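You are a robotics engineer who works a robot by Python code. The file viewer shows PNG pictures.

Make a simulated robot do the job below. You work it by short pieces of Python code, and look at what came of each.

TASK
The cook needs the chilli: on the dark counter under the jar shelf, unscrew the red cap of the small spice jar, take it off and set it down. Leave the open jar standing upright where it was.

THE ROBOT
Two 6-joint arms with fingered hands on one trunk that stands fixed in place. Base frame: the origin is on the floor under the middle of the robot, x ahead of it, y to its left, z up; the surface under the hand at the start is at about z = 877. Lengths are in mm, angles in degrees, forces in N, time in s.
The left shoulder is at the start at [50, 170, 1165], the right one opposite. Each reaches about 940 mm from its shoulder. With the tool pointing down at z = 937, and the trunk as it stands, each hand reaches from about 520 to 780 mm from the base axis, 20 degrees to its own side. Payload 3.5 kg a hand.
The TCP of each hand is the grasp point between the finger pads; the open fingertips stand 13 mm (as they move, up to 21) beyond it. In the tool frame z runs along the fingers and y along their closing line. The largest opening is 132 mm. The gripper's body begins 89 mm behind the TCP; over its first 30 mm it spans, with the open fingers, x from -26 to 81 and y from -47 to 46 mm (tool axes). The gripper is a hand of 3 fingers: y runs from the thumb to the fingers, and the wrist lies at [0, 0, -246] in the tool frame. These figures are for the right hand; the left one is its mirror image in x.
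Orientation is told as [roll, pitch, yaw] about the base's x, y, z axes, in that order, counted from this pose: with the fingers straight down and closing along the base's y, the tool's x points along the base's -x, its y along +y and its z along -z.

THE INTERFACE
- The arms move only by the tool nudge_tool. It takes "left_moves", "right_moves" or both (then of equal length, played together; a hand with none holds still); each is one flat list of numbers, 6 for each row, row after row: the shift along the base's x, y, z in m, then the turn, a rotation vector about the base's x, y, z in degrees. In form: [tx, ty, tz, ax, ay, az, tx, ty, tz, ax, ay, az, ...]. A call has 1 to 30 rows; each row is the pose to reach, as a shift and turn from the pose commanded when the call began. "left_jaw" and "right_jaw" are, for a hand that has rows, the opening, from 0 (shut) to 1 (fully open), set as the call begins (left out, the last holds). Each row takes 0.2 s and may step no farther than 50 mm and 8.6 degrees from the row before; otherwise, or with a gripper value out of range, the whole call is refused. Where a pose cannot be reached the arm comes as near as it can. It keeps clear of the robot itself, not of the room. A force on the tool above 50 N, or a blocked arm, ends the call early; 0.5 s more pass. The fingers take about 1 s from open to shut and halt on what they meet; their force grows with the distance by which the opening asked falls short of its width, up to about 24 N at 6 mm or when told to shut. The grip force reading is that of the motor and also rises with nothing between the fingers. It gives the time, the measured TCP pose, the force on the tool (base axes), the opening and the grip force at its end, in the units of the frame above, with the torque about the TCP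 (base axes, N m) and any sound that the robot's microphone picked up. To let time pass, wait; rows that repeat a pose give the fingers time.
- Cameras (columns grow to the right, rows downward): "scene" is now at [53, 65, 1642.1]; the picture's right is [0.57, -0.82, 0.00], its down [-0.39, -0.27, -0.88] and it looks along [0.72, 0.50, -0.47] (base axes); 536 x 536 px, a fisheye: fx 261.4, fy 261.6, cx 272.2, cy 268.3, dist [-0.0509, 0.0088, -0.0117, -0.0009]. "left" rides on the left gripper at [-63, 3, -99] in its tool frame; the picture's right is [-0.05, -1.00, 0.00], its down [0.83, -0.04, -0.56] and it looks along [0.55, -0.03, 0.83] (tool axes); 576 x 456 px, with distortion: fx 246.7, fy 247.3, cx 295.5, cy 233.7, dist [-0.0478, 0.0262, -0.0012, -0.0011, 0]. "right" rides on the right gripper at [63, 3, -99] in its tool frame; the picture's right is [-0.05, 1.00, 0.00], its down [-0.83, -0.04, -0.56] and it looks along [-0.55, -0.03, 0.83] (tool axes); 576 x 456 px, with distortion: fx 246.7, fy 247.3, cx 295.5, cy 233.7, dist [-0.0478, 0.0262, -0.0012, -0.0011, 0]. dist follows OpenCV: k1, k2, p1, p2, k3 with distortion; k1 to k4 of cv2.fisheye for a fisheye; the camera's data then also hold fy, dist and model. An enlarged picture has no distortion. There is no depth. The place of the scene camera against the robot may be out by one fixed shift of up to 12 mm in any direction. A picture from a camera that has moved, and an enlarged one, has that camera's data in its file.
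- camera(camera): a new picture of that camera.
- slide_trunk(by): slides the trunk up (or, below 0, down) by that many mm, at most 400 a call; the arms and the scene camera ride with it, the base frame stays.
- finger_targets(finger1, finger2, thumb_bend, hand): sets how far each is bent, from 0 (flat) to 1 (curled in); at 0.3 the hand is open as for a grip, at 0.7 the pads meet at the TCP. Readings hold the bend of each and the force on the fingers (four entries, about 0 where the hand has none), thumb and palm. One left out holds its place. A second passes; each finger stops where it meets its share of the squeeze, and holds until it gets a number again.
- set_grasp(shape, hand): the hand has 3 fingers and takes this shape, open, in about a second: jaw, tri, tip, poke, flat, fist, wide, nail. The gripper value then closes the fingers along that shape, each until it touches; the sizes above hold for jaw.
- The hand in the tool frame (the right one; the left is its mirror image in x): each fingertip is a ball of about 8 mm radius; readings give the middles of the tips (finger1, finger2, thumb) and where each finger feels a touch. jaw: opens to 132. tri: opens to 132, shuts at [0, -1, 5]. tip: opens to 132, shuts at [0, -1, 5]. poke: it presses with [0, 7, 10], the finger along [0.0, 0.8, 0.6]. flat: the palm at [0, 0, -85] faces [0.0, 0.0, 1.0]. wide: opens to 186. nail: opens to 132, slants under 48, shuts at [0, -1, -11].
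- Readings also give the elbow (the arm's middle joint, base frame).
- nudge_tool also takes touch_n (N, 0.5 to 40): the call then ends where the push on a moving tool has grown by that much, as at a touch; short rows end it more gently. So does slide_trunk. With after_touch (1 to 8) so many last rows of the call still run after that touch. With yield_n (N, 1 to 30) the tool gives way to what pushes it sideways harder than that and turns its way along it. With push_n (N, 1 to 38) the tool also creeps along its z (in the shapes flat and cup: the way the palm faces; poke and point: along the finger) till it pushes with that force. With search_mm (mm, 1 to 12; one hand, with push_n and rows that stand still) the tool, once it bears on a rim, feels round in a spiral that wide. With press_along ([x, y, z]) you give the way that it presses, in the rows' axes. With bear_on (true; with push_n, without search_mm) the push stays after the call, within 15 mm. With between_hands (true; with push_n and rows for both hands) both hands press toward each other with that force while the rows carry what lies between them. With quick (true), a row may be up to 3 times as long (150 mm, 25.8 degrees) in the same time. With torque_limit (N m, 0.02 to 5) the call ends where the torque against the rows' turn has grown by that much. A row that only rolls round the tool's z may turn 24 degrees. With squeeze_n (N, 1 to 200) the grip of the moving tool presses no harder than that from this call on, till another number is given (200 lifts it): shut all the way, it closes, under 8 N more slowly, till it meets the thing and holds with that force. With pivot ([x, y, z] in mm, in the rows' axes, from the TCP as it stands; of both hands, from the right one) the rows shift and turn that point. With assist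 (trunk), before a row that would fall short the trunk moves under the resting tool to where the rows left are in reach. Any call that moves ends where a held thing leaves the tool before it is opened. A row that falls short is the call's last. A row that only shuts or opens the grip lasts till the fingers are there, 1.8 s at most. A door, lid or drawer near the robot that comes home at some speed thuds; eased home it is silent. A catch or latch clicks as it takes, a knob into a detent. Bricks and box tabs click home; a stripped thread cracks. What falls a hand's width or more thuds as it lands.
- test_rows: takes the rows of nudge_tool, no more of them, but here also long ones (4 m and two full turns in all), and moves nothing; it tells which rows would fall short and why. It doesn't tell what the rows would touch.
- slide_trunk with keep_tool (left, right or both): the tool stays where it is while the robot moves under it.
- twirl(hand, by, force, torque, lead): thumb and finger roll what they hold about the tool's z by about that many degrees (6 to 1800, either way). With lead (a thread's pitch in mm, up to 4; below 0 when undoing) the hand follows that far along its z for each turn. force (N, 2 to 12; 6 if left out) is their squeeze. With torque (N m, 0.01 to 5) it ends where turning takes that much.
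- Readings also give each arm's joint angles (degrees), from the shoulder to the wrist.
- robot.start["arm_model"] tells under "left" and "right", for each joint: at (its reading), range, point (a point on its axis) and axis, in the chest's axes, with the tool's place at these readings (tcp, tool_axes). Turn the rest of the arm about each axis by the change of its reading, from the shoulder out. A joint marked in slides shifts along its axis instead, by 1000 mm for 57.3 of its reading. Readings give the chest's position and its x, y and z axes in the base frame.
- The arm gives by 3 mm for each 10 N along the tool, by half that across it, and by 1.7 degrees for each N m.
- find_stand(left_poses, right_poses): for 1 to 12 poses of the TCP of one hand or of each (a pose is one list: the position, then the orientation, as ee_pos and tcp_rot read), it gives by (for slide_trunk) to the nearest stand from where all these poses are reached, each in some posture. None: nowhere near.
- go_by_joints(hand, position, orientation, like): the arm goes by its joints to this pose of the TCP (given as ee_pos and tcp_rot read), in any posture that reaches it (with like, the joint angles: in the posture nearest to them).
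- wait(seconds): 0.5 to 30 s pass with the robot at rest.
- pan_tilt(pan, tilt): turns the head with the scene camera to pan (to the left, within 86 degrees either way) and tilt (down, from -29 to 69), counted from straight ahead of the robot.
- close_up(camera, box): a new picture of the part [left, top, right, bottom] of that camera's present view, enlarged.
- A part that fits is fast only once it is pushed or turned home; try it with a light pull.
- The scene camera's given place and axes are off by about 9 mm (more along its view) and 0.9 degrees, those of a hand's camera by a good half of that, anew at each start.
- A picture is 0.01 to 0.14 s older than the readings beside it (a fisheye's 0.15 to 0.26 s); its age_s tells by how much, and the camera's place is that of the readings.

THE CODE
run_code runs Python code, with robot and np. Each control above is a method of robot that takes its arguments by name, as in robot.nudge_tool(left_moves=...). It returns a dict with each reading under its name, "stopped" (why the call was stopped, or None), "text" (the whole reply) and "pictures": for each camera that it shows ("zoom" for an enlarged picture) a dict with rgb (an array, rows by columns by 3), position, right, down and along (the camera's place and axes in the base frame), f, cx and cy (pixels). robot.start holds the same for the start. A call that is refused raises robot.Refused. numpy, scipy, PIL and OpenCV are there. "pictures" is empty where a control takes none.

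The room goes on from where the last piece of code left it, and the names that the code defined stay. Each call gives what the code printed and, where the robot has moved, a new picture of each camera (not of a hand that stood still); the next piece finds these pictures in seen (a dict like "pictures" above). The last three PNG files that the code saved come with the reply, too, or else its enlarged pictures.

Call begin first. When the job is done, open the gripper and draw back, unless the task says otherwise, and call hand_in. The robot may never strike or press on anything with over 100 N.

Request:
begin()

```text
The code runs in /workdir/runs/start0.
clock: 0.0
left_ee_pos: [586.2, 325.5, 1153.0]
left_tcp_rot: [0.0, 0.0, 0.0]
left_contact_force: [-0.7, 0.5, 0.0]
left_moment: [-0.01, -0.01, 0.02]
left_opening: 131.8
left_grasp_force: 0.0
left_shape: jaw
left_bend: [0.3, 0.3, 0.3]
left_finger forces: [0.1, 0.1, 0.1, 0.0, 0.0, 0.1]
left_fingertips: [[-12.5, 74.0, 5.3], [11.9, 74.5, 5.8], [-0.1, -75.0, 4.0]]
left_joint angles: [16.1, 112.9, 0.0, 10.6, 0.0, -112.9, 73.8]
left_elbow: [496.9, 299.6, 1362.8]
right_ee_pos: [570.9, -110.0, 1142.2]
right_tcp_rot: [0.0, 0.0, -0.1]
right_contact_force: [0.3, 0.2, -0.1]
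right_moment: [0.03, 0.02, 0.04]
right_opening: 131.8
right_grasp_force: 0.0
right_shape: jaw
right_bend: [0.3, 0.3, 0.3]
right_finger forces: [0.0, 0.0, 0.0, 0.1, 0.1, 0.1]
right_fingertips: [[12.1, 74.3, 4.2], [-11.5, 73.5, 4.7], [0.1, -75.1, 4.1]]
right_joint angles: [-6.5, 113.2, 0.0, 8.6, 0.1, -113.1, -83.4]
right_elbow: [476.3, -124.2, 1351.5]
trunk travel left (down, up): [-650.0, 60.0]
chest position: [0.1, 0.4, 1163.8]
chest axes: [[1.0, -0.0002, -0.0002], [0.0002, 1.0, -0.0003], [0.0002, 0.0003, 1.0]]
head pan, tilt: [34.9, 28.2]
at 0 s; pictures: scene, right, left
```

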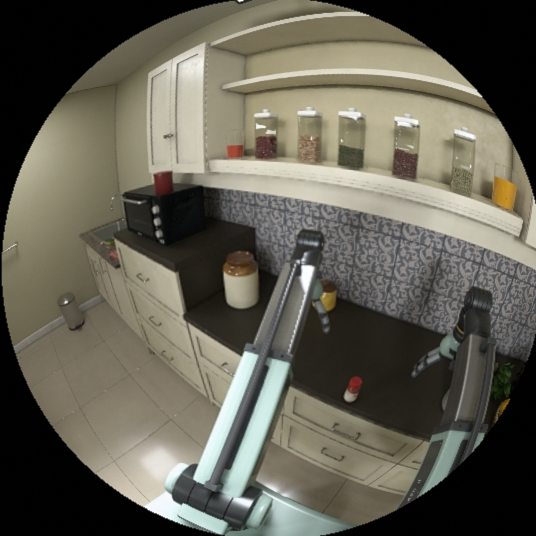

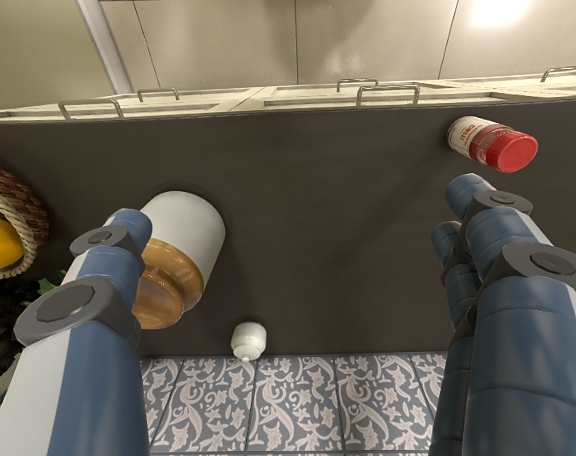

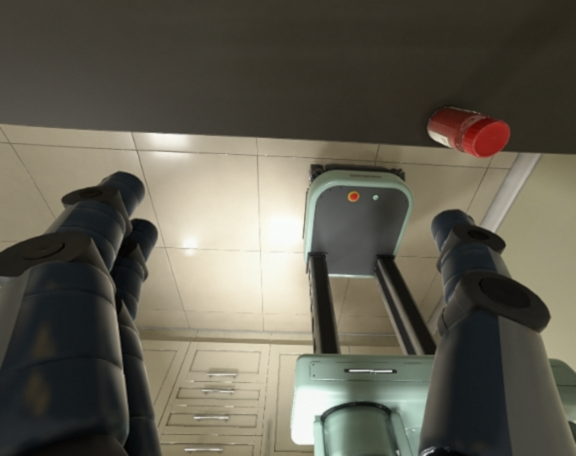

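```python
s=robot.start
for k,v in s.items():
    if k not in('pictures','text'): print(k, v)
for k,p in s['pictures'].items():
    print(k,{a:b for a,b in p.items() if a!='rgb'})
r=robot.close_up(camera='right',box=[430,90,550,190])
print({a:b for a,b in r['pictures']['zoom'].items() if a!='rgb'})
zr=r['pictures']['zoom']
r=robot.close_up(camera='left',box=[410,80,530,180])
zl=r['pictures']['zoom']
r=robot.close_up(camera='scene',box=[310,350,400,430])
zs=r['pictures']['zoom']
```

```text
stopped None
clock 0.0
left_ee_pos [586.2, 325.5, 1153.0]
left_tcp_rot [0.0, 0.0, 0.0]
left_contact_force [-0.7, 0.5, 0.0]
left_moment [-0.01, -0.01, 0.02]
left_opening 131.8
left_grasp_force 0.0
left_shape jaw
left_bend [0.3, 0.3, 0.3]
left_finger forces [0.1, 0.1, 0.1, 0.0, 0.0, 0.1]
left_fingertips [[-12.5, 74.0, 5.3], [11.9, 74.5, 5.8], [-0.1, -75.0, 4.0]]
left_joint angles [16.1, 112.9, 0.0, 10.6, 0.0, -112.9, 73.8]
left_elbow [496.9, 299.6, 1362.8]
right_ee_pos [570.9, -110.0, 1142.2]
right_tcp_rot [0.0, 0.0, -0.1]
right_contact_force [0.3, 0.2, -0.1]
right_moment [0.03, 0.02, 0.04]
right_opening 131.8
right_grasp_force 0.0
right_shape jaw
right_bend [0.3, 0.3, 0.3]
right_finger forces [0.0, 0.0, 0.0, 0.1, 0.1, 0.1]
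right_fingertips [[12.1, 74.3, 4.2], [-11.5, 73.5, 4.7], [0.1, -75.1, 4.1]]
right_joint angles [-6.5, 113.2, 0.0, 8.6, 0.1, -113.1, -83.4]
right_elbow [476.3, -124.2, 1351.5]
trunk travel left (down, up) [-650.0, 60.0]
chest position [0.1, 0.4, 1163.8]
chest axes [[1.0, -0.0002, -0.0002], [0.0002, 1.0, -0.0003], [0.0002, 0.0003, 1.0]]
head pan, tilt [34.9, 28.2]
arm_model {'left': {'at': [16.15, 112.88, 0.0, 10.6, 0.0, -112.88, 73.84], 'range': [[-107.0, 107.0], [38.0, 138.0], [0.0, 0.0], [0.0, 16.0], [-164.0, 164.0], [-115.0, 115.0], [-172.0, 172.0]], 'point': [[49.8, 169.7, -129.2], [49.8, 169.7, 0.8], [315.2, 246.5, 117.5], [496.7, 299.1, 197.3], [496.7, 299.1, 197.3], [585.2, 324.7, 236.2], [585.2, 324.7, 171.2]], 'axis': [[-0.0002, -0.0003, 1.0], [0.2781, -0.9605, -0.0002], [0.0, 0.0, 0.0], [0.8849, 0.2561, 0.3891], [-0.8849, -0.2561, -0.3891], [0.2781, -0.9605, -0.0002], [-0.0002, -0.0003, 1.0]], 'slides': [False, False, False, True, False, False, False], 'tcp': [585.2, 324.8, -10.2], 'tool_axes': [[-1.0, 0.0002, -0.0002], [0.0002, 1.0, 0.0003], [0.0002, 0.0003, -1.0]]}, 'right': {'at': [-6.51, 113.17, 0.0, 8.58, 0.05, -113.12, -83.41], 'range': [[-107.0, 107.0], [38.0, 138.0], [0.0, 0.0], [0.0, 16.0], [-164.0, 164.0], [-115.0, 115.0], [-172.0, 172.0]], 'point': [[49.8, -170.3, -129.3], [49.8, -170.3, 0.7], [323.8, -139.1, 118.8], [478.8, -121.4, 185.6], [478.8, -121.4, 185.6], [570.2, -111.0, 225.0], [570.2, -110.9, 160.0]], 'axis': [[0.0002, 0.0003, -1.0], [0.1134, -0.9936, -0.0002], [0.0, 0.0, 0.0], [0.9133, 0.1041, 0.3937], [0.9133, 0.1041, 0.3937], [0.1137, -0.9935, -0.0011], [0.001, 0.0012, -1.0]], 'slides': [False, False, False, True, False, False, False], 'tcp': [570.4, -110.7, -21.4], 'tool_axes': [[-1.0, 0.001, -0.001], [0.001, 1.0, 0.0012], [0.001, 0.0012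, -1.0]]}}
scene {'position': array([  53. ,   65. , 1642.1]), 'right': array([ 5.716e-01, -8.205e-01,  1.000e-04]), 'down': array([-0.3876, -0.2702, -0.8813]), 'along': array([ 0.7232,  0.5038, -0.4725]), 'f': 261.4, 'cx': 272.2, 'cy': 268.3, 'fy': 261.6, 'dist': array([-0.0509,  0.0088, -0.0117, -0.0009]), 'model': 'fisheye', 'age_s': 0.182}
right {'position': array([ 506.8, -107.8, 1240.9]), 'right': array([5.150e-02, 9.987e-01, 2.000e-04]), 'down': array([ 0.8311, -0.0429,  0.5545]), 'along': array([ 0.5537, -0.0284, -0.8322]), 'f': 246.7, 'cx': 295.5, 'cy': 233.7, 'fy': 247.3, 'dist': array([-0.0478,  0.0262, -0.0012, -0.0011,  0.    ]), 'model': 'radial', 'age_s': 0.021}
left {'position': array([ 648.8,  329.5, 1251.9]), 'right': array([ 5.010e-02, -9.988e-01, -8.000e-04]), 'down': array([-0.8306, -0.0421,  0.5553]), 'along': array([-0.5546, -0.0271, -0.8316]), 'f': 246.7, 'cx': 295.5, 'cy': 233.7, 'fy': 247.3, 'dist': array([-0.0478,  0.0262, -0.0012, -0.0011,  0.    ]), 'model': 'radial', 'age_s': 0.037}
{'position': array([ 506.8, -107.8, 1240.9]), 'right': array([5.150e-02, 9.987e-01, 2.000e-04]), 'down': array([ 0.8311, -0.0429,  0.5545]), 'along': array([ 0.5537, -0.0284, -0.8322]), 'f': 1097.1, 'cx': -595.2, 'cy': 650.6, 'age_s': 0.021}
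at 0 s; pictures: 002_zoom.png, 003_zoom.png, 004_zoom.png
```

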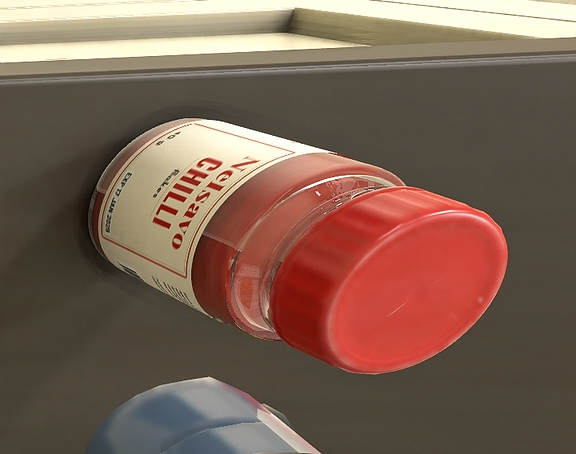

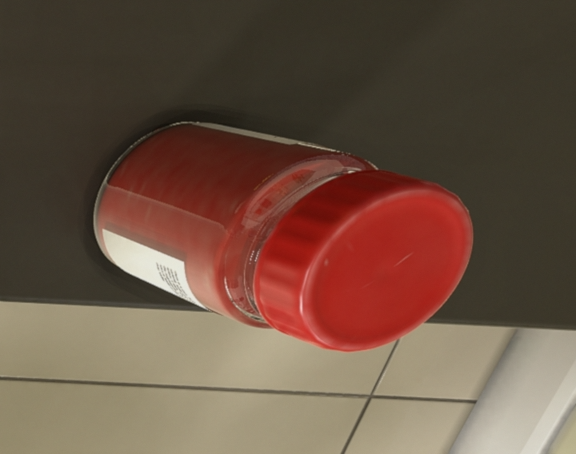

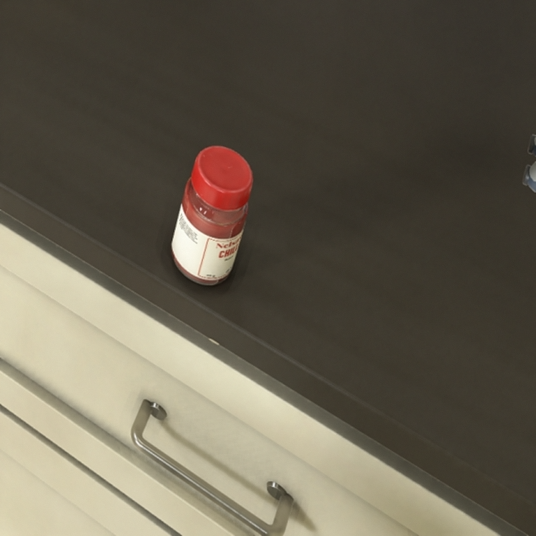

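```python
import cv2
def ray(p,u,v):
    if 'dist' in p and p.get('model') is not None:
        K=np.array([[p['f'],0,p['cx']],[0,p['fy'],p['cy']],[0,0,1.]])
        pt=np.array([[[u,v]]],float)
        if p['model']=='fisheye': x,y=cv2.fisheye.undistortPoints(pt,K,np.array(p['dist'],float))[0,0]
        else: x,y=cv2.undistortPoints(pt,K,np.array(p['dist'],float))[0,0]
    else:
        x=(u-p['cx'])/p['f'];y=(v-p['cy'])/p['f']
    d=p['along']+x*p['right']+y*p['down']
    return np.array(p['position'],float),d/np.linalg.norm(d)
def tri(rs):
    A=np.zeros((3,3));b=np.zeros(3)
    for o,d in rs:
        M=np.eye(3)-np.outer(d,d);A+=M;b+=M@o
    x=np.linalg.solve(A,b)
    return x,[round(float(np.linalg.norm(np.cross(x-o,d))),1) for o,d in rs]
def onz(p,u,v,z):
    o,d=ray(p,u,v);return o+d*(z-o[2])/d[2]
def proj(p,X):
    X=np.atleast_2d(X)-p['position']
    c=np.stack([X@p['right'],X@p['down'],X@p['along']],1)
    if 'dist' in p and p.get('model') is not None:
        K=np.array([[p['f'],0,p['cx']],[0,p['fy'],p['cy']],[0,0,1.]])
        if p['model']=='fisheye': return cv2.fisheye.projectPoints(c[None],np.zeros(3),np.zeros(3),K,np.array(p['dist'],float))[0][0]
        return cv2.projectPoints(c,np.zeros(3),np.zeros(3),K,np.array(p['dist'],float))[0][:,0]
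    return np.stack([p['cx']+p['f']*c[:,0]/c[:,2],p['cy']+p['f']*c[:,1]/c[:,2]],1)
print({a:b for a,b in zs.items() if a!='rgb'})
print(tri([ray(zr,415,293),ray(zl,387,268)]))
print(tri([ray(zr,415,293),ray(zl,387,268),ray(zs,224,168)]))
top,_=tri([ray(zr,415,293),ray(zl,387,268)])
for uv in [(507,255),(330,330),(380,373),(460,212)]: print(onz(zr,*uv,top[2])-top)
for uv in [(472,225),(302,305),(350,350),(420,187)]: print(onz(zl,*uv,top[2])-top)
for uv in [(88,220),(170,120)]: print(onz(zr,*uv,877))
for uv in [(94,215),(170,123)]: print(onz(zl,*uv,877))
print('edge',[onz(zr,*uv,877) for uv in [(0,78),(570,57)]],[onz(zl,*uv,877) for uv in [(0,302),(570,328)]])
P=s['pictures']
for n,uv in [('crock',(185,200)),('white',(249,330))]: print(n,onz(P['right'],*uv,877))
```

```text
{'position': array([  53. ,   65. , 1642.1]), 'right': array([ 5.716e-01, -8.205e-01,  1.000e-04]), 'down': array([-0.3876, -0.2702, -0.8813]), 'along': array([ 0.7232,  0.5038, -0.4725]), 'f': 1056.9, 'cx': -160.5, 'cy': -345.5, 'age_s': 0.182}
(array([595.43941474, 120.82234997, 983.77341601]), [4.9, 4.9])
(array([595.47304873, 120.03912083, 983.9228001 ]), [5.2, 4.7, 1.0])
[-12.45520677  18.15562754   0.        ]
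[  2.99427756 -14.87719024   0.        ]
[14.27808271  1.49404545  0.        ]
[-22.51455479   3.03339665   0.        ]
[ 14.81136556 -16.35069462   0.        ]
[-4.5501187  14.35074295  0.        ]
[-14.37103314  -2.17594357   0.        ]
[22.00316386 -0.33893251  0.        ]
[596.78533245 103.79193356 877.        ]
[568.87050192 120.05678632 877.        ]
[591.75283811 136.68837016 877.        ]
[618.62418342 122.72539195 877.        ]
edge [array([554.78072494,  66.05685477, 877.        ]), array([557.82266413, 231.5069162 , 877.        ])] [array([563.73091778, 158.398786  , 877.        ]), array([565.00561481, -35.65752123, 877.        ])]
crock [ 673.66814062 -297.38574242  877.        ]
white [1022.5211157  -246.97699909  877.        ]
at 0 s; pictures: none, as the robot has not moved
```

```python
r=robot.pan_tilt(pan=5,tilt=48)
print(r['text'])
```

```text
clock: 1.4
left_ee_pos: [586.4, 325.9, 1153.1]
left_tcp_rot: [0.0, 0.0, 0.0]
left_contact_force: [0.3, 0.1, 0.6]
left_moment: [0.03, -0.03, -0.02]
left_opening: 131.8
left_grasp_force: 0.0
left_shape: jaw
left_bend: [0.3, 0.3, 0.3]
left_finger forces: [0.0, 0.0, 0.1, 0.0, 0.1, 0.0]
left_fingertips: [[-12.5, 74.0, 5.3], [11.9, 74.5, 5.8], [-0.1, -75.0, 4.0]]
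left_joint angles: [16.2, 112.9, 0.0, 10.6, 0.0, -112.9, 73.8]
left_elbow: [496.0, 297.8, 1364.3]
right_ee_pos: [571.2, -109.6, 1142.4]
right_tcp_rot: [0.0, 0.0, -0.1]
right_contact_force: [-0.1, -0.6, -0.5]
right_moment: [0.02, 0.01, 0.0]
right_opening: 131.8
right_grasp_force: 0.0
right_shape: jaw
right_bend: [0.3, 0.3, 0.3]
right_finger forces: [0.0, 0.0, 0.0, 0.0, 0.0, 0.0]
right_fingertips: [[12.1, 74.3, 4.2], [-11.5, 73.5, 4.7], [0.1, -75.1, 4.1]]
right_joint angles: [-6.5, 113.2, 0.0, 8.6, 0.0, -113.1, -83.4]
right_elbow: [476.3, -124.2, 1351.5]
trunk travel left (down, up): [-650.0, 60.0]
chest position: [0.1, 0.4, 1163.8]
chest axes: [[1.0, 0.0, -0.0002], [0.0, 1.0, -0.0002], [0.0002, 0.0002, 1.0]]
head pan, tilt: [5.1, 47.9]
at 1 s; pictures: scene
```

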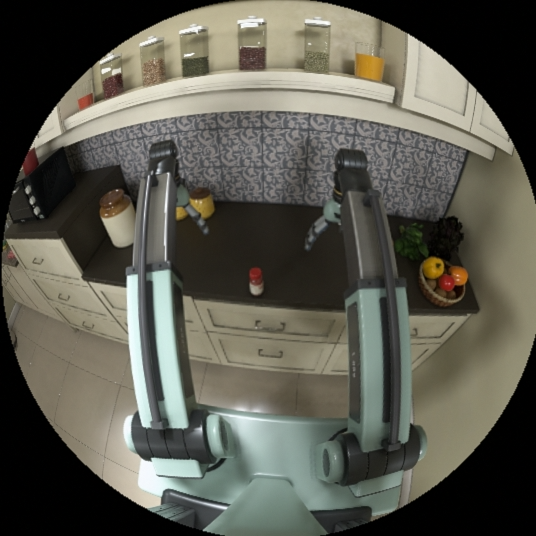

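```python
from scipy.spatial.transform import Rotation as Rot
R0=np.diag([-1.,1,-1])
def Rm(rpy): return Rot.from_euler('xyz',rpy,degrees=True)
last={}
def keep(r):
    last.update({k:v for k,v in r.items() if k not in('pictures','text')}); return r
keep(r)
def show(r,hands=('left','right')):
    print('stopped',r.get('stopped'),'clock',r.get('clock'))
    for h in hands:
        print(h,*[f"{k}={r.get(h+'_'+k)}" for k in('ee_pos','tcp_rot','contact_force','moment','opening','grasp_force','finger forces','joint angles')])
    for k in r:
        if k not in s and k not in('pictures','text'): print(' ',k,r[k])
def rows_to(h,pos=None,rpy=None,step=35,astep=7,n=None):
    p0=np.array(last[h+'_ee_pos']);r0=Rm(last[h+'_tcp_rot'])
    dp=np.zeros(3) if pos is None else np.array(pos,float)-p0
    rv=np.zeros(3) if rpy is None else (Rm(rpy)*r0.inv()).as_rotvec(degrees=True)
    n=n or max(1,int(np.ceil(max(np.linalg.norm(dp)/step,np.linalg.norm(rv)/astep))))
    return [float(x) for i in range(1,n+1) for x in list(dp*i/n/1000)+list(rv*i/n)]
def lin(dp=(0,0,0),rv=(0,0,0),n=1,hold=0):
    dp=np.array(dp,float);rv=np.array(rv,float)
    return [float(x) for i in list(range(1,n+1))+[n]*hold for x in list(dp*i/n/1000)+list(rv*i/n)]
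sc=seen['scene']
for n,uv in [('crockL',(122,243)),('yel',(205,217)),('jar',(257,293))]: print(n,onz(sc,*uv,877))
a=-50; d=np.array([np.cos(np.radians(a)),np.sin(np.radians(a)),0])
J=np.array([595,120,0.])
pre=J-120*d+[0,0,975]
print(pre)
rows=rows_to('left',pre,[0,-85,a])
print(robot.test_rows(left_moves=rows)['text'])
print(robot.find_stand(left_poses=[list(pre)+[0,-85,a],[595,120,915,0,-85,a],list(J-120*d+[0,0,920])+[0,-85,a]],right_poses=[[595,120,975,0,0,0],[595,120,1050,0,0,0]])['text'])
```

```text
crockL [810.10453208 804.28210928 877.        ]
yel [1012.17795412  417.6843109   877.        ]
jar [590.852507   109.41531399 877.        ]
[517.86548684 211.92533317 975.        ]
left hand would fall short: row 8, 9, 10, 11, 12, 13, 14 (row 8: joint 3 at its end (1 is at the shoulder); short by 18.0 mm and 7.0 degrees; the last pose is in reach with the trunk moved by 50.0 mm; with assist the robot looks for a place from which the rows are in reach)
left fingertips at the last pose, as now bent (base frame): [[577.0, 254.0, 987.0], [576.0, 256.0, 963.0], [462.0, 160.0, 975.0]]
by: None
at 1 s; pictures: scene
```

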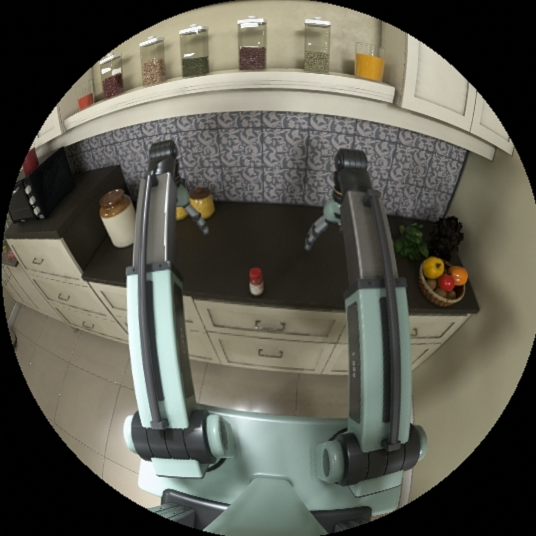

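```python
def dv(a,t=0): return np.array([np.cos(np.radians(a))*np.cos(np.radians(t)),np.sin(np.radians(a))*np.cos(np.radians(t)),-np.sin(np.radians(t))])
for a in(-50,-60,-70):
    d=dv(a)
    print(a,[robot.find_stand(left_poses=[p+[0,-85,a]])['text'].split('\n')[0] for p in (list(J-110*d+[0,0,975]),list(J-110*d+[0,0,920]),[595,120,915])])
for z in(970,1000,1050,1100):
    print(z,[robot.find_stand(right_poses=[[595,120,z,0,0,y]])['text'].split('\n')[0] for y in(0,-90,180)])
```

```text
-50 ['by: 0.0', 'by: 0.0', 'by: 0.0']
-60 ['by: 0.0', 'by: 0.0', 'by: 0.0']
-70 ['by: 0.0', 'by: 0.0', 'by: 0.0']
970 ['by: 0.0', 'by: 0.0', 'by: 0.0']
1000 ['by: 0.0', 'by: 0.0', 'by: 0.0']
1050 ['by: 0.0', 'by: 0.0', 'by: 0.0']
1100 ['by: 0.0', 'by: 0.0', 'by: 0.0']
at 1 s; pictures: scene
```

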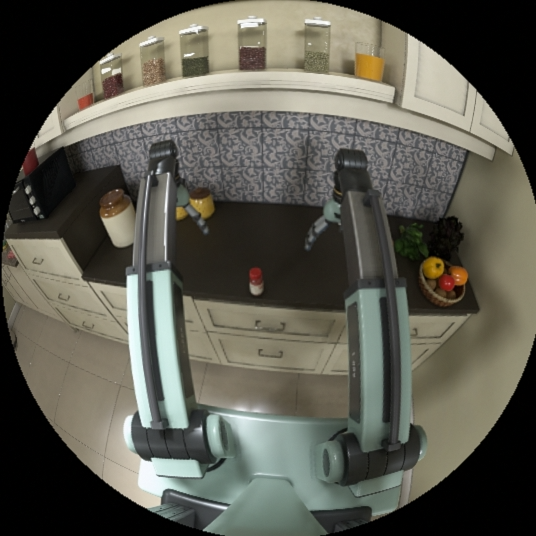

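```python
a=-60; d=dv(a)
pre=J-120*d+[0,0,950]
def path_rows(h,wps,step=35,astep=7):
    p0=np.array(last[h+'_ee_pos']);r0=Rm(last[h+'_tcp_rot'])
    out=[];pp=p0;rp=r0
    for pos,rpy in wps:
        pos=np.array(pos,float);rt=Rm(rpy)
        rv=(rt*rp.inv()).as_rotvec(degrees=True)
        n=max(1,int(np.ceil(max(np.linalg.norm(pos-pp)/step,np.linalg.norm(rv)/astep))))
        for i in range(1,n+1):
            p=pp+(pos-pp)*i/n; rr=Rot.from_rotvec(rv*i/n,degrees=True)*rp
            out+=list((p-p0)/1000)+list((rr*r0.inv()).as_rotvec(degrees=True))
        pp=pos;rp=rt
    return [float(x) for x in out]
rows=path_rows('left',[([570,290,1040],[0,-45,-45]),(pre,[0,-85,a])])
print(pre,len(rows)//6)
print(robot.test_rows(left_moves=rows)['text'])
```

```text
[535.         223.92304845 950.        ] 16
every row is in reach
left fingertips at the last pose, as now bent (base frame): [[601.0, 255.0, 962.0], [600.0, 257.0, 938.0], [471.0, 182.0, 950.0]]
at 1 s; pictures: scene
```

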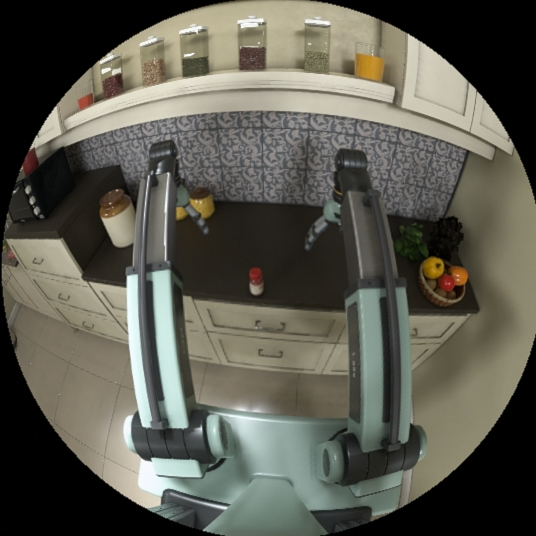

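```python
r=keep(robot.nudge_tool(left_moves=rows));show(r)
```

```text
stopped None clock 5.1
left ee_pos=[532.7, 224.2, 950.8] tcp_rot=[-0.8, -84.9, -59.2] contact_force=[-0.4, 0.2, -0.6] moment=[0.0, 0.02, 0.0] opening=131.8 grasp_force=0.0 finger forces=[0.0, 0.0, 0.0, 0.0, 0.0, 0.0] joint angles=[36.5, 66.9, 0.0, 3.9, 82.8, -93.9, -23.6]
right ee_pos=[571.0, -109.6, 1142.5] tcp_rot=[0.0, 0.0, -0.1] contact_force=[-0.4, 0.0, 1.0] moment=[0.0, 0.01, 0.03] opening=131.8 grasp_force=0.1 finger forces=[0.0, 0.1, 0.0, 0.1, 0.0, 0.0] joint angles=[-6.5, 113.2, 0.0, 8.6, 0.0, -113.1, -83.4]
  left joints allow a turn about the tool's z of [140.0, -190.0]
at 5 s; pictures: scene, left
```

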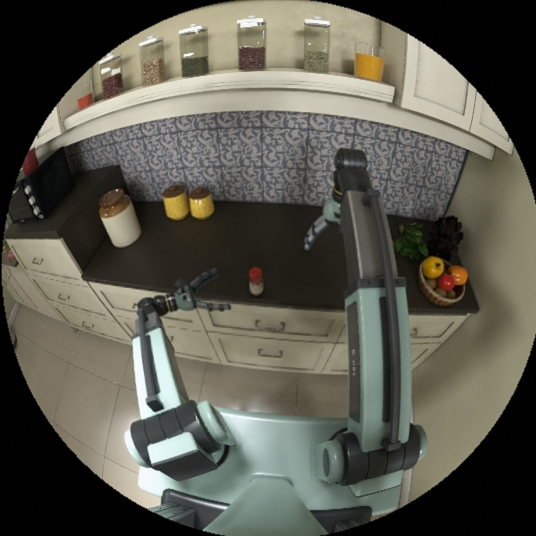

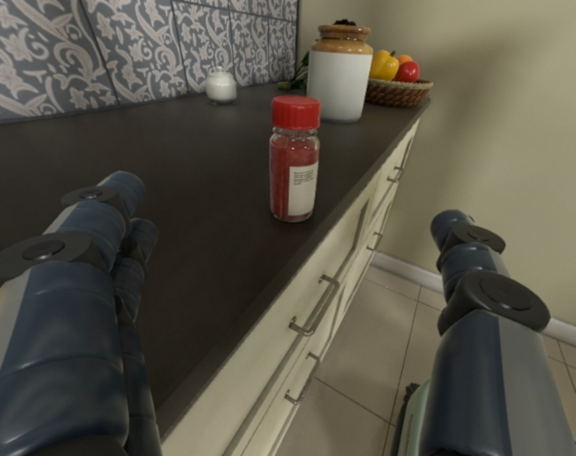

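```python
r=robot.close_up(camera='left',box=[205,85,385,230]); z1=r['pictures']['zoom']
print({a:b for a,b in z1.items() if a!='rgb'})
```

```text
{'position': array([ 488.8,  305.6, 1021.3]), 'right': array([-0.8633, -0.502 ,  0.0529]), 'down': array([-0.3509,  0.5215, -0.7777]), 'along': array([ 0.3629, -0.6899, -0.6263]), 'f': 762.2, 'cx': 288.7, 'cy': 465.7, 'age_s': 0.051}
at 5 s; pictures: 036_zoom.png
```

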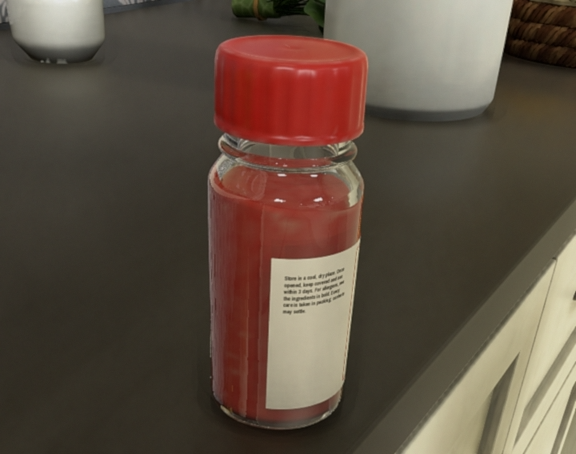

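```python
print(tri([ray(zr,415,293),ray(zl,387,268),ray(z1,292,49)]))
print(tri([ray(zl,387,268),ray(z1,292,49)]))
print(tri([ray(zr,415,293),ray(z1,292,49)]))
from PIL import Image,ImageDraw
def circ(c,rad,n=90):
    t=np.linspace(0,2*np.pi,n);return np.stack([c[0]+rad*np.cos(t),c[1]+rad*np.sin(t),np.full(n,c[2])],1)
def overlay(p,cs,name,sc=1.5):
    im=Image.fromarray(p['rgb']).resize((int(p['rgb'].shape[1]*sc),int(p['rgb'].shape[0]*sc)),Image.LANCZOS);dr=ImageDraw.Draw(im)
    for c,rad in cs:
        q=(proj(p,circ(c,rad))+0.5)*sc;dr.line([tuple(x) for x in q],fill=(0,255,0),width=1)
    im.save(name)
c,_=tri([ray(zl,387,268),ray(z1,292,49)])
def at_dist(p,u,v,c,off=0):
    o,dd=ray(p,u,v);n=np.array([c[0]-o[0],c[1]-o[1],0]);L=np.linalg.norm(n);n/=L
    return o+dd*(L+off)/(dd@n)
for n,uv in [('capL',(216,55)),('capR',(368,60)),('capLb',(215,120)),('capRb',(364,128)),('shL',(208,185)),('shR',(365,192)),('botL',(213,395)),('botR',(341,402))]:
    print(n,at_dist(z1,*uv,c).round(1))
print('cap front top',at_dist(z1,290,65,c,-19),'cap front bot',at_dist(z1,289,146,c,-19),'bot',at_dist(z1,277,431,c,-20))
```

```text
(array([594.78590224, 120.21961393, 983.4166138 ]), [4.5, 5.4, 1.3])
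(array([598.05503329, 115.21487824, 980.95135037]), [1.9, 1.9])
(array([591.31225958, 122.79448458, 983.43587638]), [0.6, 0.6])
capL [613.5 124.1 979.6]
capR [579.5 104.5 980.5]
capLb [613.9 124.3 963.7]
capRb [578.7 104.1 963.9]
shL [615.7 125.3 946.2]
shR [576.7 103.  946.6]
botL [615.1 125.  874.5]
botR [576.7 102.9 874.1]
cap front top [587.53294393 131.08289649 981.98753958] cap front bot [586.88923431 130.71349516 963.55638933] bot [585.6871407  131.17661877 875.10059272]
at 5 s; pictures: none, as the robot has not moved
```

```python
J=np.array([595,117,0.])
rows=path_rows('left',[(J-55*d+[0,0,922],[0,-85,a])],step=15)
r=keep(robot.nudge_tool(left_moves=rows));show(r,['left'])
r=robot.close_up(camera='left',box=[175,60,415,290]); z2=r['pictures']['zoom']
print({a:b for a,b in z2.items() if a!='rgb'})
```

```text
stopped None clock 7.4
left ee_pos=[569.7, 162.3, 922.3] tcp_rot=[-0.1, -84.9, -59.8] contact_force=[-0.1, 0.4, 0.6] moment=[-0.05, 0.01, 0.02] opening=131.8 grasp_force=0.0 finger forces=[0.0, 0.0, 0.0, 0.0, 0.0, 0.1] joint angles=[27.4, 63.8, 0.0, 4.4, 86.6, -85.4, -25.9]
  left joints allow a turn about the tool's z of [140.0, -190.0]
{'position': array([525.9, 244.3, 993. ]), 'right': array([-0.8616, -0.505 ,  0.0517]), 'down': array([-0.3518,  0.5206, -0.778 ]), 'along': array([ 0.3659, -0.6885, -0.6261]), 'f': 479.6, 'cx': 288.2, 'cy': 343.4, 'age_s': 0.036}
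at 7 s; pictures: scene, left, 038_zoom.png
```

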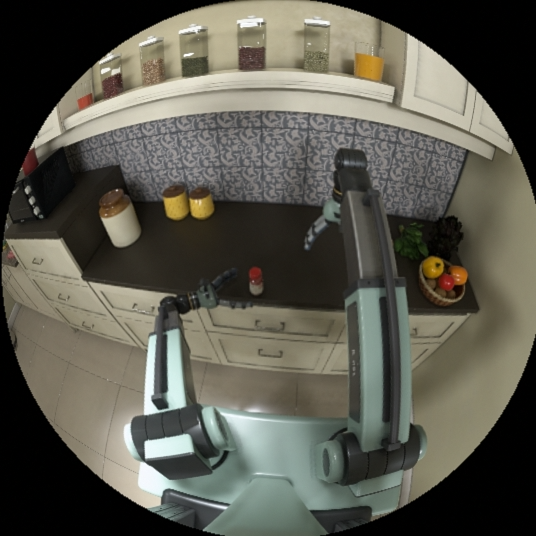

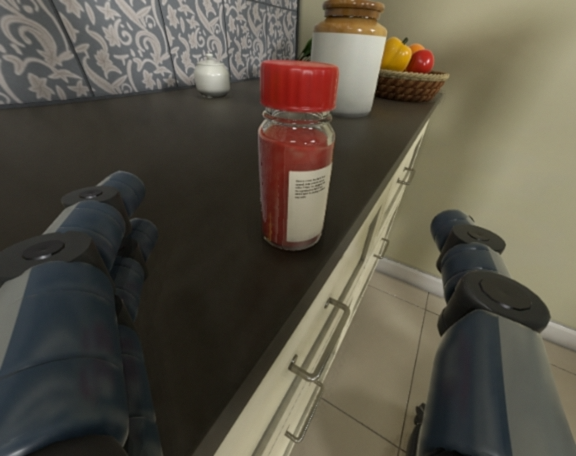

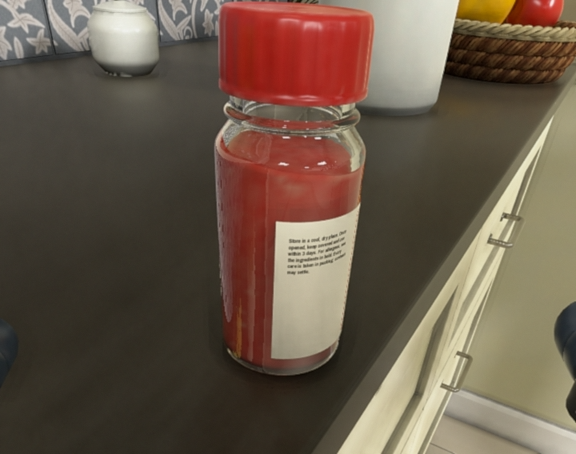

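```python
def toolR(h): return Rm(last[h+'_tcp_rot']).as_matrix()@R0
def tips(h): return np.array(last[h+'_ee_pos'])+np.array(last[h+'_fingertips'])@toolR(h).T
pl=seen['left']
print(tips('left'),proj(pl,tips('left')))
print(tri([ray(z1,292,49),ray(z2,297,9)]))
print(tri([ray(zl,387,268),ray(z2,297,9)]))
print(tri([ray(zr,415,293),ray(z2,297,9)]))
c=np.array([596,116,981.])
for n,uv in [('capL',(220,12)),('capR',(375,18)),('capLb',(219,82)),('capRb',(369,90)),('shL',(214,150)),('shR',(367,158)),('botL',(224,338)),('botR',(339,345))]:
    print(n,at_dist(z2,*uv,c).round(1))
print('bot',at_dist(z2,281,376,c,-20))
def tipimg(p,h,name,sc=2):
    im=Image.fromarray(p['rgb']).resize((576*sc,456*sc),Image.LANCZOS);dr=ImageDraw.Draw(im)
    for t in tips(h):
        v=t-p['position'];v/=np.linalg.norm(v);e1=np.cross(v,[0.3,0.2,1]);e1/=np.linalg.norm(e1);e2=np.cross(v,e1)
        an=np.linspace(0,2*np.pi,40);q=(proj(p,t+8*(np.outer(np.cos(an),e1)+np.outer(np.sin(an),e2)))+.5)*sc
        dr.line([tuple(x) for x in q],fill=(0,255,0))
    im.save(name)
tipimg(pl,'left','t.png')
```

```text
[[636.92734536 193.88470467 934.26789318]
 [636.51861824 195.57922817 909.91996653]
 [506.81645296 121.23164464 922.05566369]] [[136.55263881 190.93026907]
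 [150.41154146 234.28598168]
 [444.33726166 229.28185256]]
(array([593.38487087, 122.0912271 , 983.49274667]), [1.0, 1.0])
(array([598.72692775, 116.94787262, 982.36068591]), [1.3, 1.3])
(array([592.16580503, 123.98032744, 982.89334609]), [1.3, 1.3])
capL [614.5 126.1 981.4]
capR [580.1 107.3 982.3]
capLb [615.2 126.5 965.6]
capRb [579.2 106.8 966. ]
shL [617.1 127.6 947.4]
shR [577.2 105.7 947.9]
botL [616.5 127.2 876.4]
botR [577.1 105.7 876.3]
bot [586.70323967 133.71105662 876.54737189]
at 7 s; pictures: t.png
```

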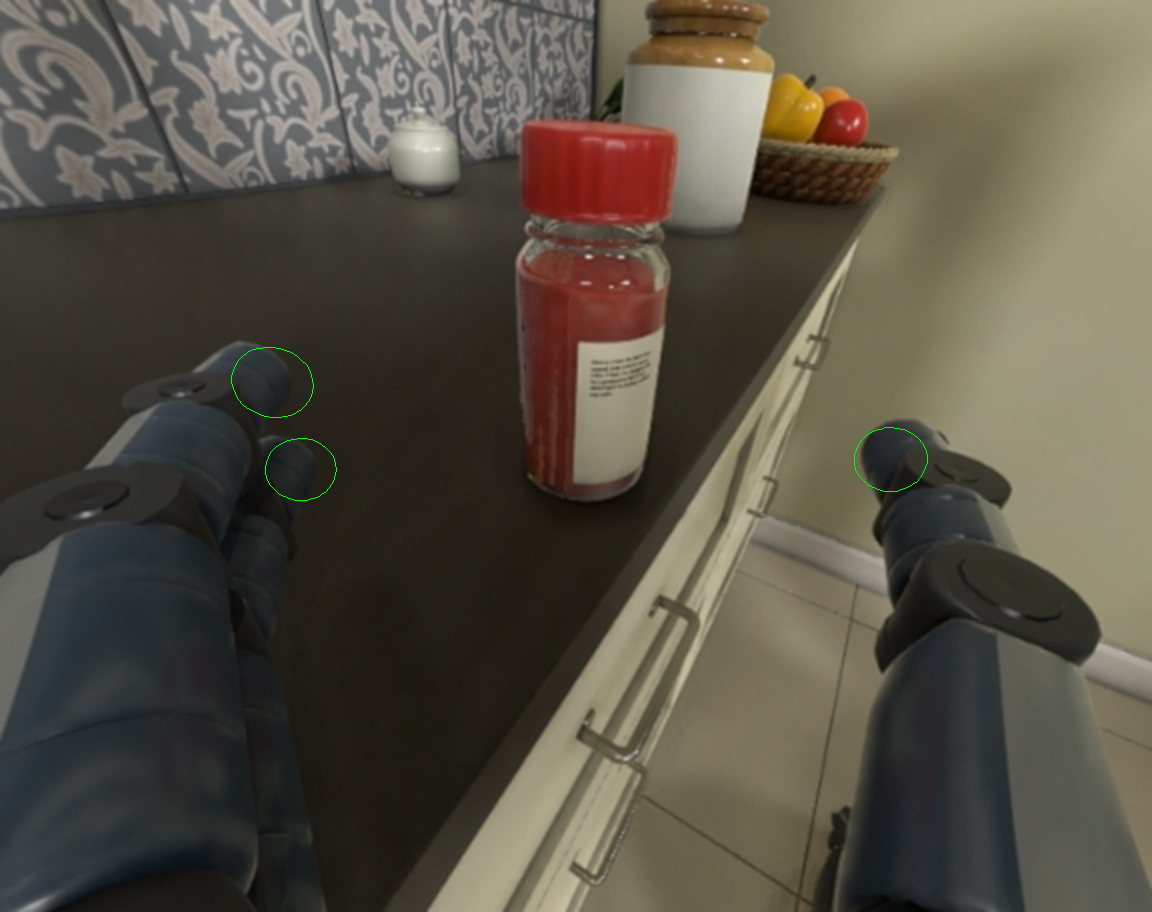

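```python
J=np.array([595.5,116,0.])
rows=path_rows('left',[(J+[0,0,917],[0,-85,a])],step=10)
r=keep(robot.nudge_tool(left_moves=rows,touch_n=4));show(r,['left'])
r=keep(robot.nudge_tool(left_moves=lin(n=3),left_jaw=0.52));show(r,['left'])
print(r['left_fingertips'])
tipimg(r['pictures']['left'],'left','t.png') if 'left' in r['pictures'] else None
r=robot.close_up(camera='scene',box=[205,235,305,335])
```

```text
stopped None clock 9.9
left ee_pos=[593.3, 117.5, 917.7] tcp_rot=[-0.2, -84.9, -59.7] contact_force=[0.3, 0.0, 1.0] moment=[0.01, 0.01, 0.06] opening=131.8 grasp_force=0.1 finger forces=[0.0, 0.1, 0.1, 0.0, 0.0, 0.0] joint angles=[20.8, 63.4, 0.0, 4.8, 89.6, -79.5, -26.1]
  left joints allow a turn about the tool's z of [140.0, -190.0]
stopped None clock 12.1
left ee_pos=[593.3, 117.7, 917.7] tcp_rot=[-0.2, -84.9, -59.8] contact_force=[-0.3, -0.6, -0.4] moment=[0.02, 0.0, 0.01] opening=68.3 grasp_force=0.0 finger forces=[0.0, 0.1, 0.0, 0.0, 0.1, 0.1] joint angles=[20.8, 63.4, 0.0, 4.8, 89.6, -79.5, -26.1]
  left_mean force [0.21, -0.03, 0.0]
  right_mean force [0.01, 0.2, 0.02]
  left joints allow a turn about the tool's z of [140.0, -190.0]
[[-12.0, 41.7, 5.4], [11.6, 41.2, 5.0], [0.5, -43.1, 3.8]]
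at 12 s; pictures: scene, left, 042_zoom.png
```

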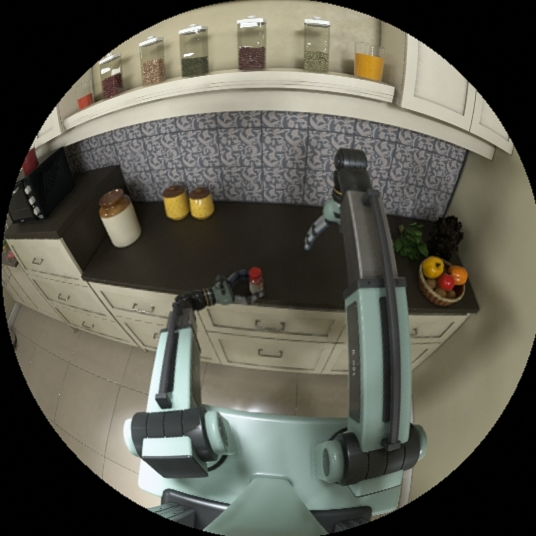

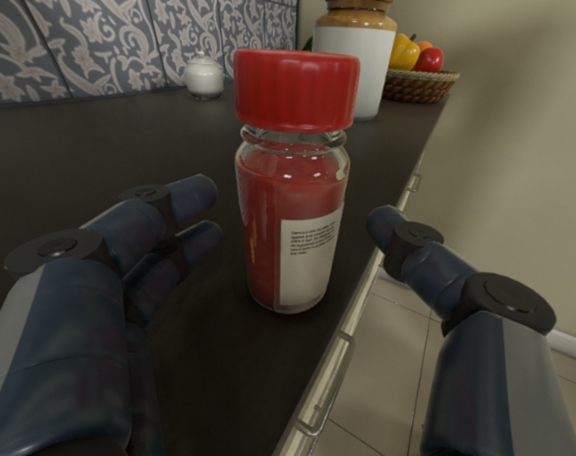

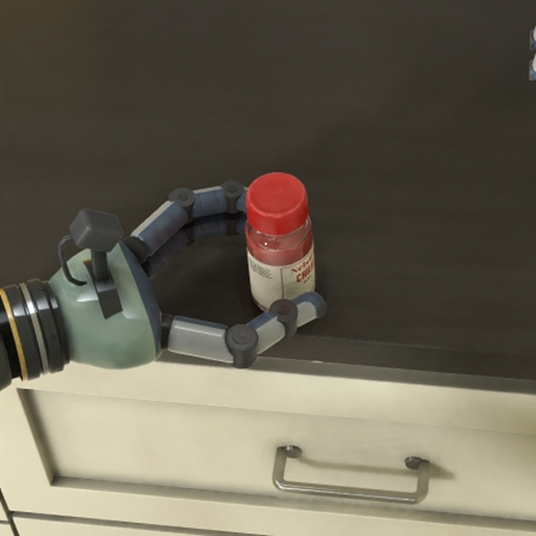

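```python
pl=seen['left']
def intool(h,X): return (np.array(X)-np.array(last[h+'_ee_pos']))@toolR(h)
for n,uv in [('front bot',(287,314))]:
    X=onz(pl,*uv,878.5);print(X,intool('left',X))
# distance from widths
def widthfix(p,u1,v1,u2,v2,D):
    o,d1=ray(p,u1,v1);_,d2=ray(p,u2,v2)
    h1=d1[:2]/np.linalg.norm(d1[:2]);h2=d2[:2]/np.linalg.norm(d2[:2])
    ang=np.arccos(h1@h2);m=(h1+h2)/np.linalg.norm(h1+h2)
    return o[:2]+m*D/2/np.sin(ang/2)
for D in(44,45,46):
    print(D,widthfix(pl,235,165,350,170,D),widthfix(z2,214,150,367,158,D),widthfix(z1,208,185,365,192,D))
print(proj(pl,tips('left')))
tipimg(pl,'left','t.png')
```

```text
[585.12775717 137.15642698 878.5       ] [ 40.90505633   2.66329651 -17.3684001 ]
44 [595.51969376 120.19858994] [595.66527389 119.30066964] [594.5530632  117.18134191]
45 [596.55423226 118.38946699] [597.25084829 116.45977577] [596.95654191 112.89909968]
46 [597.58877075 116.58034403] [598.8364227 113.6188819] [599.36002062 108.61685745]
[[207.85461781 195.48273373]
 [215.18852631 238.10574211]
 [383.50189391 228.50980731]]
at 12 s; pictures: t.png
```

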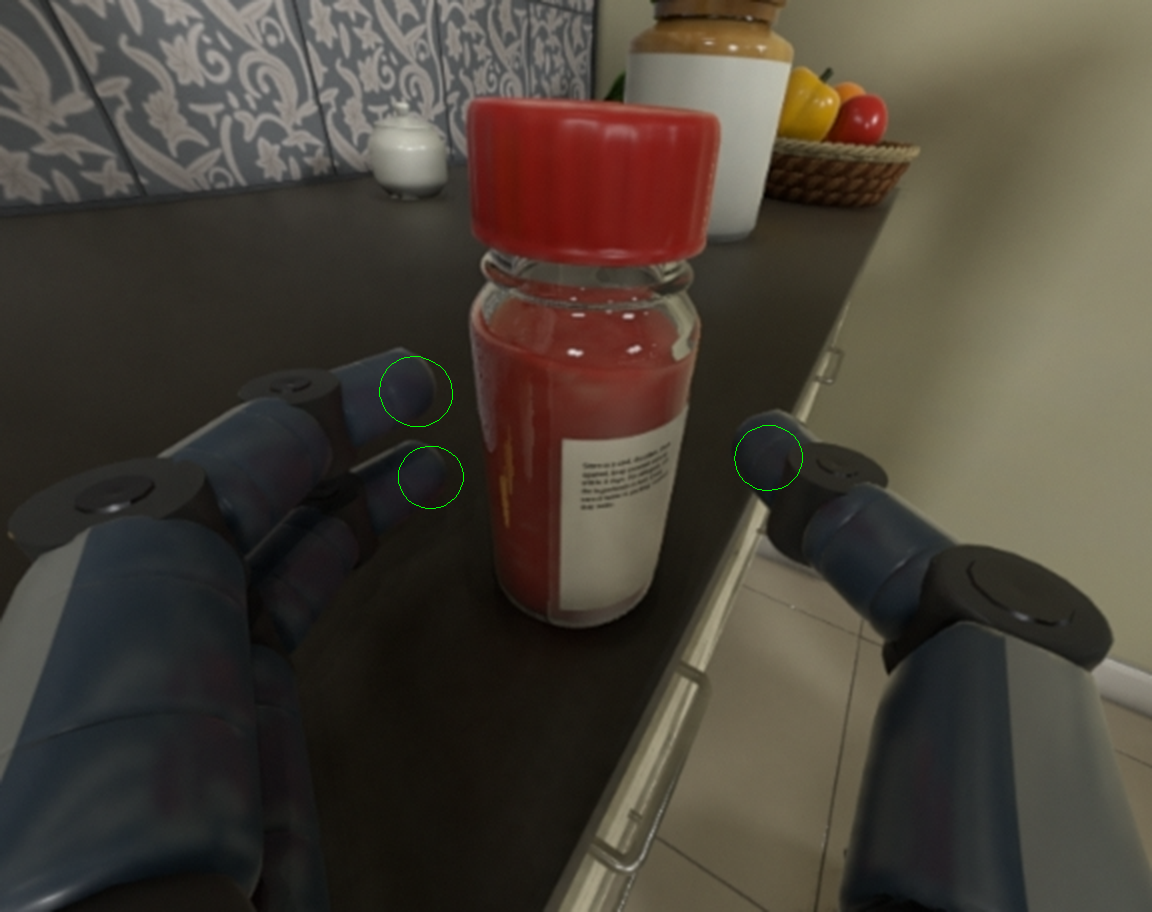

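```python
yl=toolR('left')[:,1]
r=keep(robot.nudge_tool(left_moves=lin(3*d+1*yl,n=2)));show(r,['left'])
r=keep(robot.nudge_tool(left_moves=lin(n=8),left_jaw=0,squeeze_n=5));show(r,['left'])
print(r['text'])
```

```text
stopped None clock 12.9
left ee_pos=[596.3, 114.9, 918.6] tcp_rot=[-0.2, -84.9, -59.7] contact_force=[-0.6, 1.1, 0.1] moment=[0.01, -0.02, 0.01] opening=68.3 grasp_force=0.0 finger forces=[0.1, 0.1, 0.1, 0.1, 0.1, 0.1] joint angles=[20.4, 63.6, 0.0, 4.9, 89.7, -79.1, -26.0]
  left joints allow a turn about the tool's z of [140.0, -190.0]
stopped None clock 15.6
left ee_pos=[596.2, 114.6, 918.7] tcp_rot=[-0.2, -84.9, -59.7] contact_force=[0.1, -0.4, 0.1] moment=[0.01, -0.03, 0.0] opening=34.7 grasp_force=4.5 finger forces=[2.1, 2.4, 0.1, 0.0, 5.0, 0.0] joint angles=[20.4, 63.6, 0.0, 4.9, 89.8, -79.0, -26.0]
  left_mean force [-0.15, -0.3, 0.07]
  left_touch [[-10.6, 20.3, 4.9], [11.3, 20.7, 3.6], [-0.4, -20.0, 2.3]]
  right_mean force [0.04, 0.03, -0.03]
  left joints allow a turn about the tool's z of [140.0, -190.0]
clock: 15.6
left_ee_pos: [596.2, 114.6, 918.7]
left_tcp_rot: [-0.2, -84.9, -59.7]
left_contact_force: [0.1, -0.4, 0.1]
left_mean force: [-0.15, -0.3, 0.07]
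left_moment: [0.01, -0.03, 0.0]
left_opening: 34.7
left_grasp_force: 4.5
left_shape: jaw
left_bend: [0.59, 0.59, 0.6]
left_finger forces: [2.1, 2.4, 0.1, 0.0, 5.0, 0.0]
left_fingertips: [[-11.8, 25.7, 5.7], [11.2, 27.8, 5.4], [-0.2, -26.8, 3.5]]
left_touch: [[-10.6, 20.3, 4.9], [11.3, 20.7, 3.6], [-0.4, -20.0, 2.3]]
left_joint angles: [20.4, 63.6, 0.0, 4.9, 89.8, -79.0, -26.0]
left_elbow: [390.4, 295.3, 984.4]
right_ee_pos: [571.0, -109.8, 1142.4]
right_tcp_rot: [0.0, 0.0, -0.1]
right_contact_force: [-0.4, -0.1, 0.6]
right_mean force: [0.04, 0.03, -0.03]
right_moment: [0.0, 0.0, -0.02]
right_opening: 131.8
right_grasp_force: 0.0
right_shape: jaw
right_bend: [0.3, 0.3, 0.3]
right_finger forces: [0.1, 0.1, 0.1, 0.1, 0.1, 0.0]
right_fingertips: [[12.1, 74.3, 4.2], [-11.5, 73.5, 4.7], [0.1, -75.1, 4.1]]
right_joint angles: [-6.5, 113.2, 0.0, 8.6, 0.0, -113.1, -83.4]
right_elbow: [476.3, -124.2, 1351.5]
left joints allow a turn about the tool's z of: [140.0, -190.0]
trunk travel left (down, up): [-650.0, 60.0]
chest position: [0.0, 0.3, 1163.8]
chest axes: [[1.0, 0.0, -0.0001], [0.0, 1.0, -0.0002], [0.0001, 0.0002, 1.0]]
head pan, tilt: [5.1, 47.9]
at 16 s; pictures: scene, left
```

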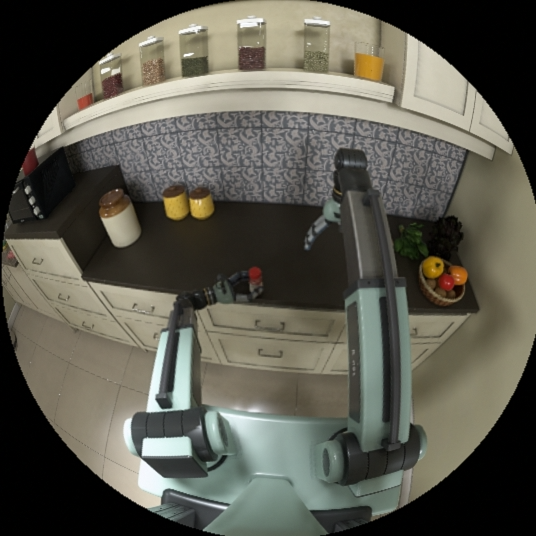

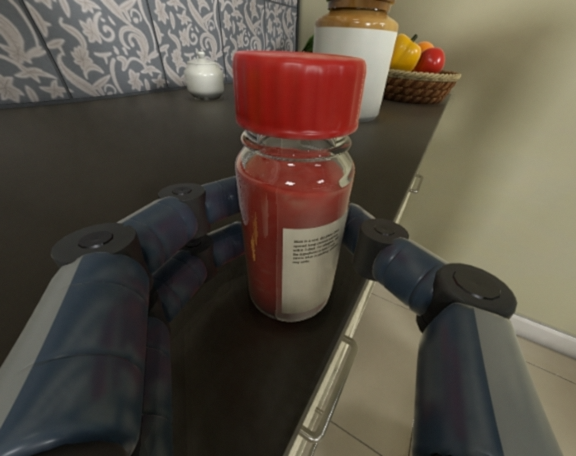

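```python
rows=path_rows('right',[([620,100,1120],[0,0,0]),([630,116,1070],[0,0,0])],step=25)
print(robot.test_rows(right_moves=rows)['text'])
r=keep(robot.nudge_tool(right_moves=rows,right_jaw=0.55));show(r)
pr=robot.camera(camera='right')['pictures']['right']
q=proj(pr,np.array([596,116,950.]))[0];print(q)
r=robot.close_up(camera='right',box=[int(q[0]-80),max(0,int(q[1]-65)),int(q[0]+80),max(0,int(q[1]-65))+130]); z3=r['pictures']['zoom']
print({a:b for a,b in z3.items() if a!='rgb'})
```

```text
every row is in reach
right fingertips at the last pose, as now bent (base frame): [[618.0, 189.0, 1065.0], [642.0, 189.0, 1066.0], [630.0, 40.0, 1066.0]]
stopped None clock 19.2
left ee_pos=[596.3, 114.8, 918.7] tcp_rot=[-0.2, -85.0, -59.7] contact_force=[0.3, -1.1, 0.1] moment=[0.0, -0.02, 0.01] opening=34.7 grasp_force=4.7 finger forces=[2.0, 2.5, 0.1, 0.0, 5.1, 0.0] joint angles=[20.4, 63.6, 0.0, 4.9, 89.8, -79.0, -26.0]
right ee_pos=[630.2, 115.5, 1069.8] tcp_rot=[0.0, 0.0, -0.1] contact_force=[-0.2, 0.1, -0.5] moment=[0.03, -0.03, -0.03] opening=71.9 grasp_force=0.0 finger forces=[0.1, 0.1, 0.1, 0.0, 0.0, 0.0] joint angles=[-26.2, 103.3, 0.0, 14.0, 0.0, -103.3, -63.7]
  left_touch [[-10.8, 20.5, 4.1], [12.0, 21.1, 4.0], [0.0, -20.0, 2.1]]
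  right joints allow a turn about the tool's z of [230.0, -100.0]
[293.53978495 114.48288907]
{'position': array([ 565.7,  119. , 1170.7]), 'right': array([5.270e-02, 9.986e-01, 7.000e-04]), 'down': array([ 0.8301, -0.0442,  0.5558]), 'along': array([ 0.5551, -0.0288, -0.8313]), 'f': 842.8, 'cx': 295.8, 'cy': 641.1, 'age_s': 0.048}
at 19 s; pictures: scene, right, 050_zoom.png
```

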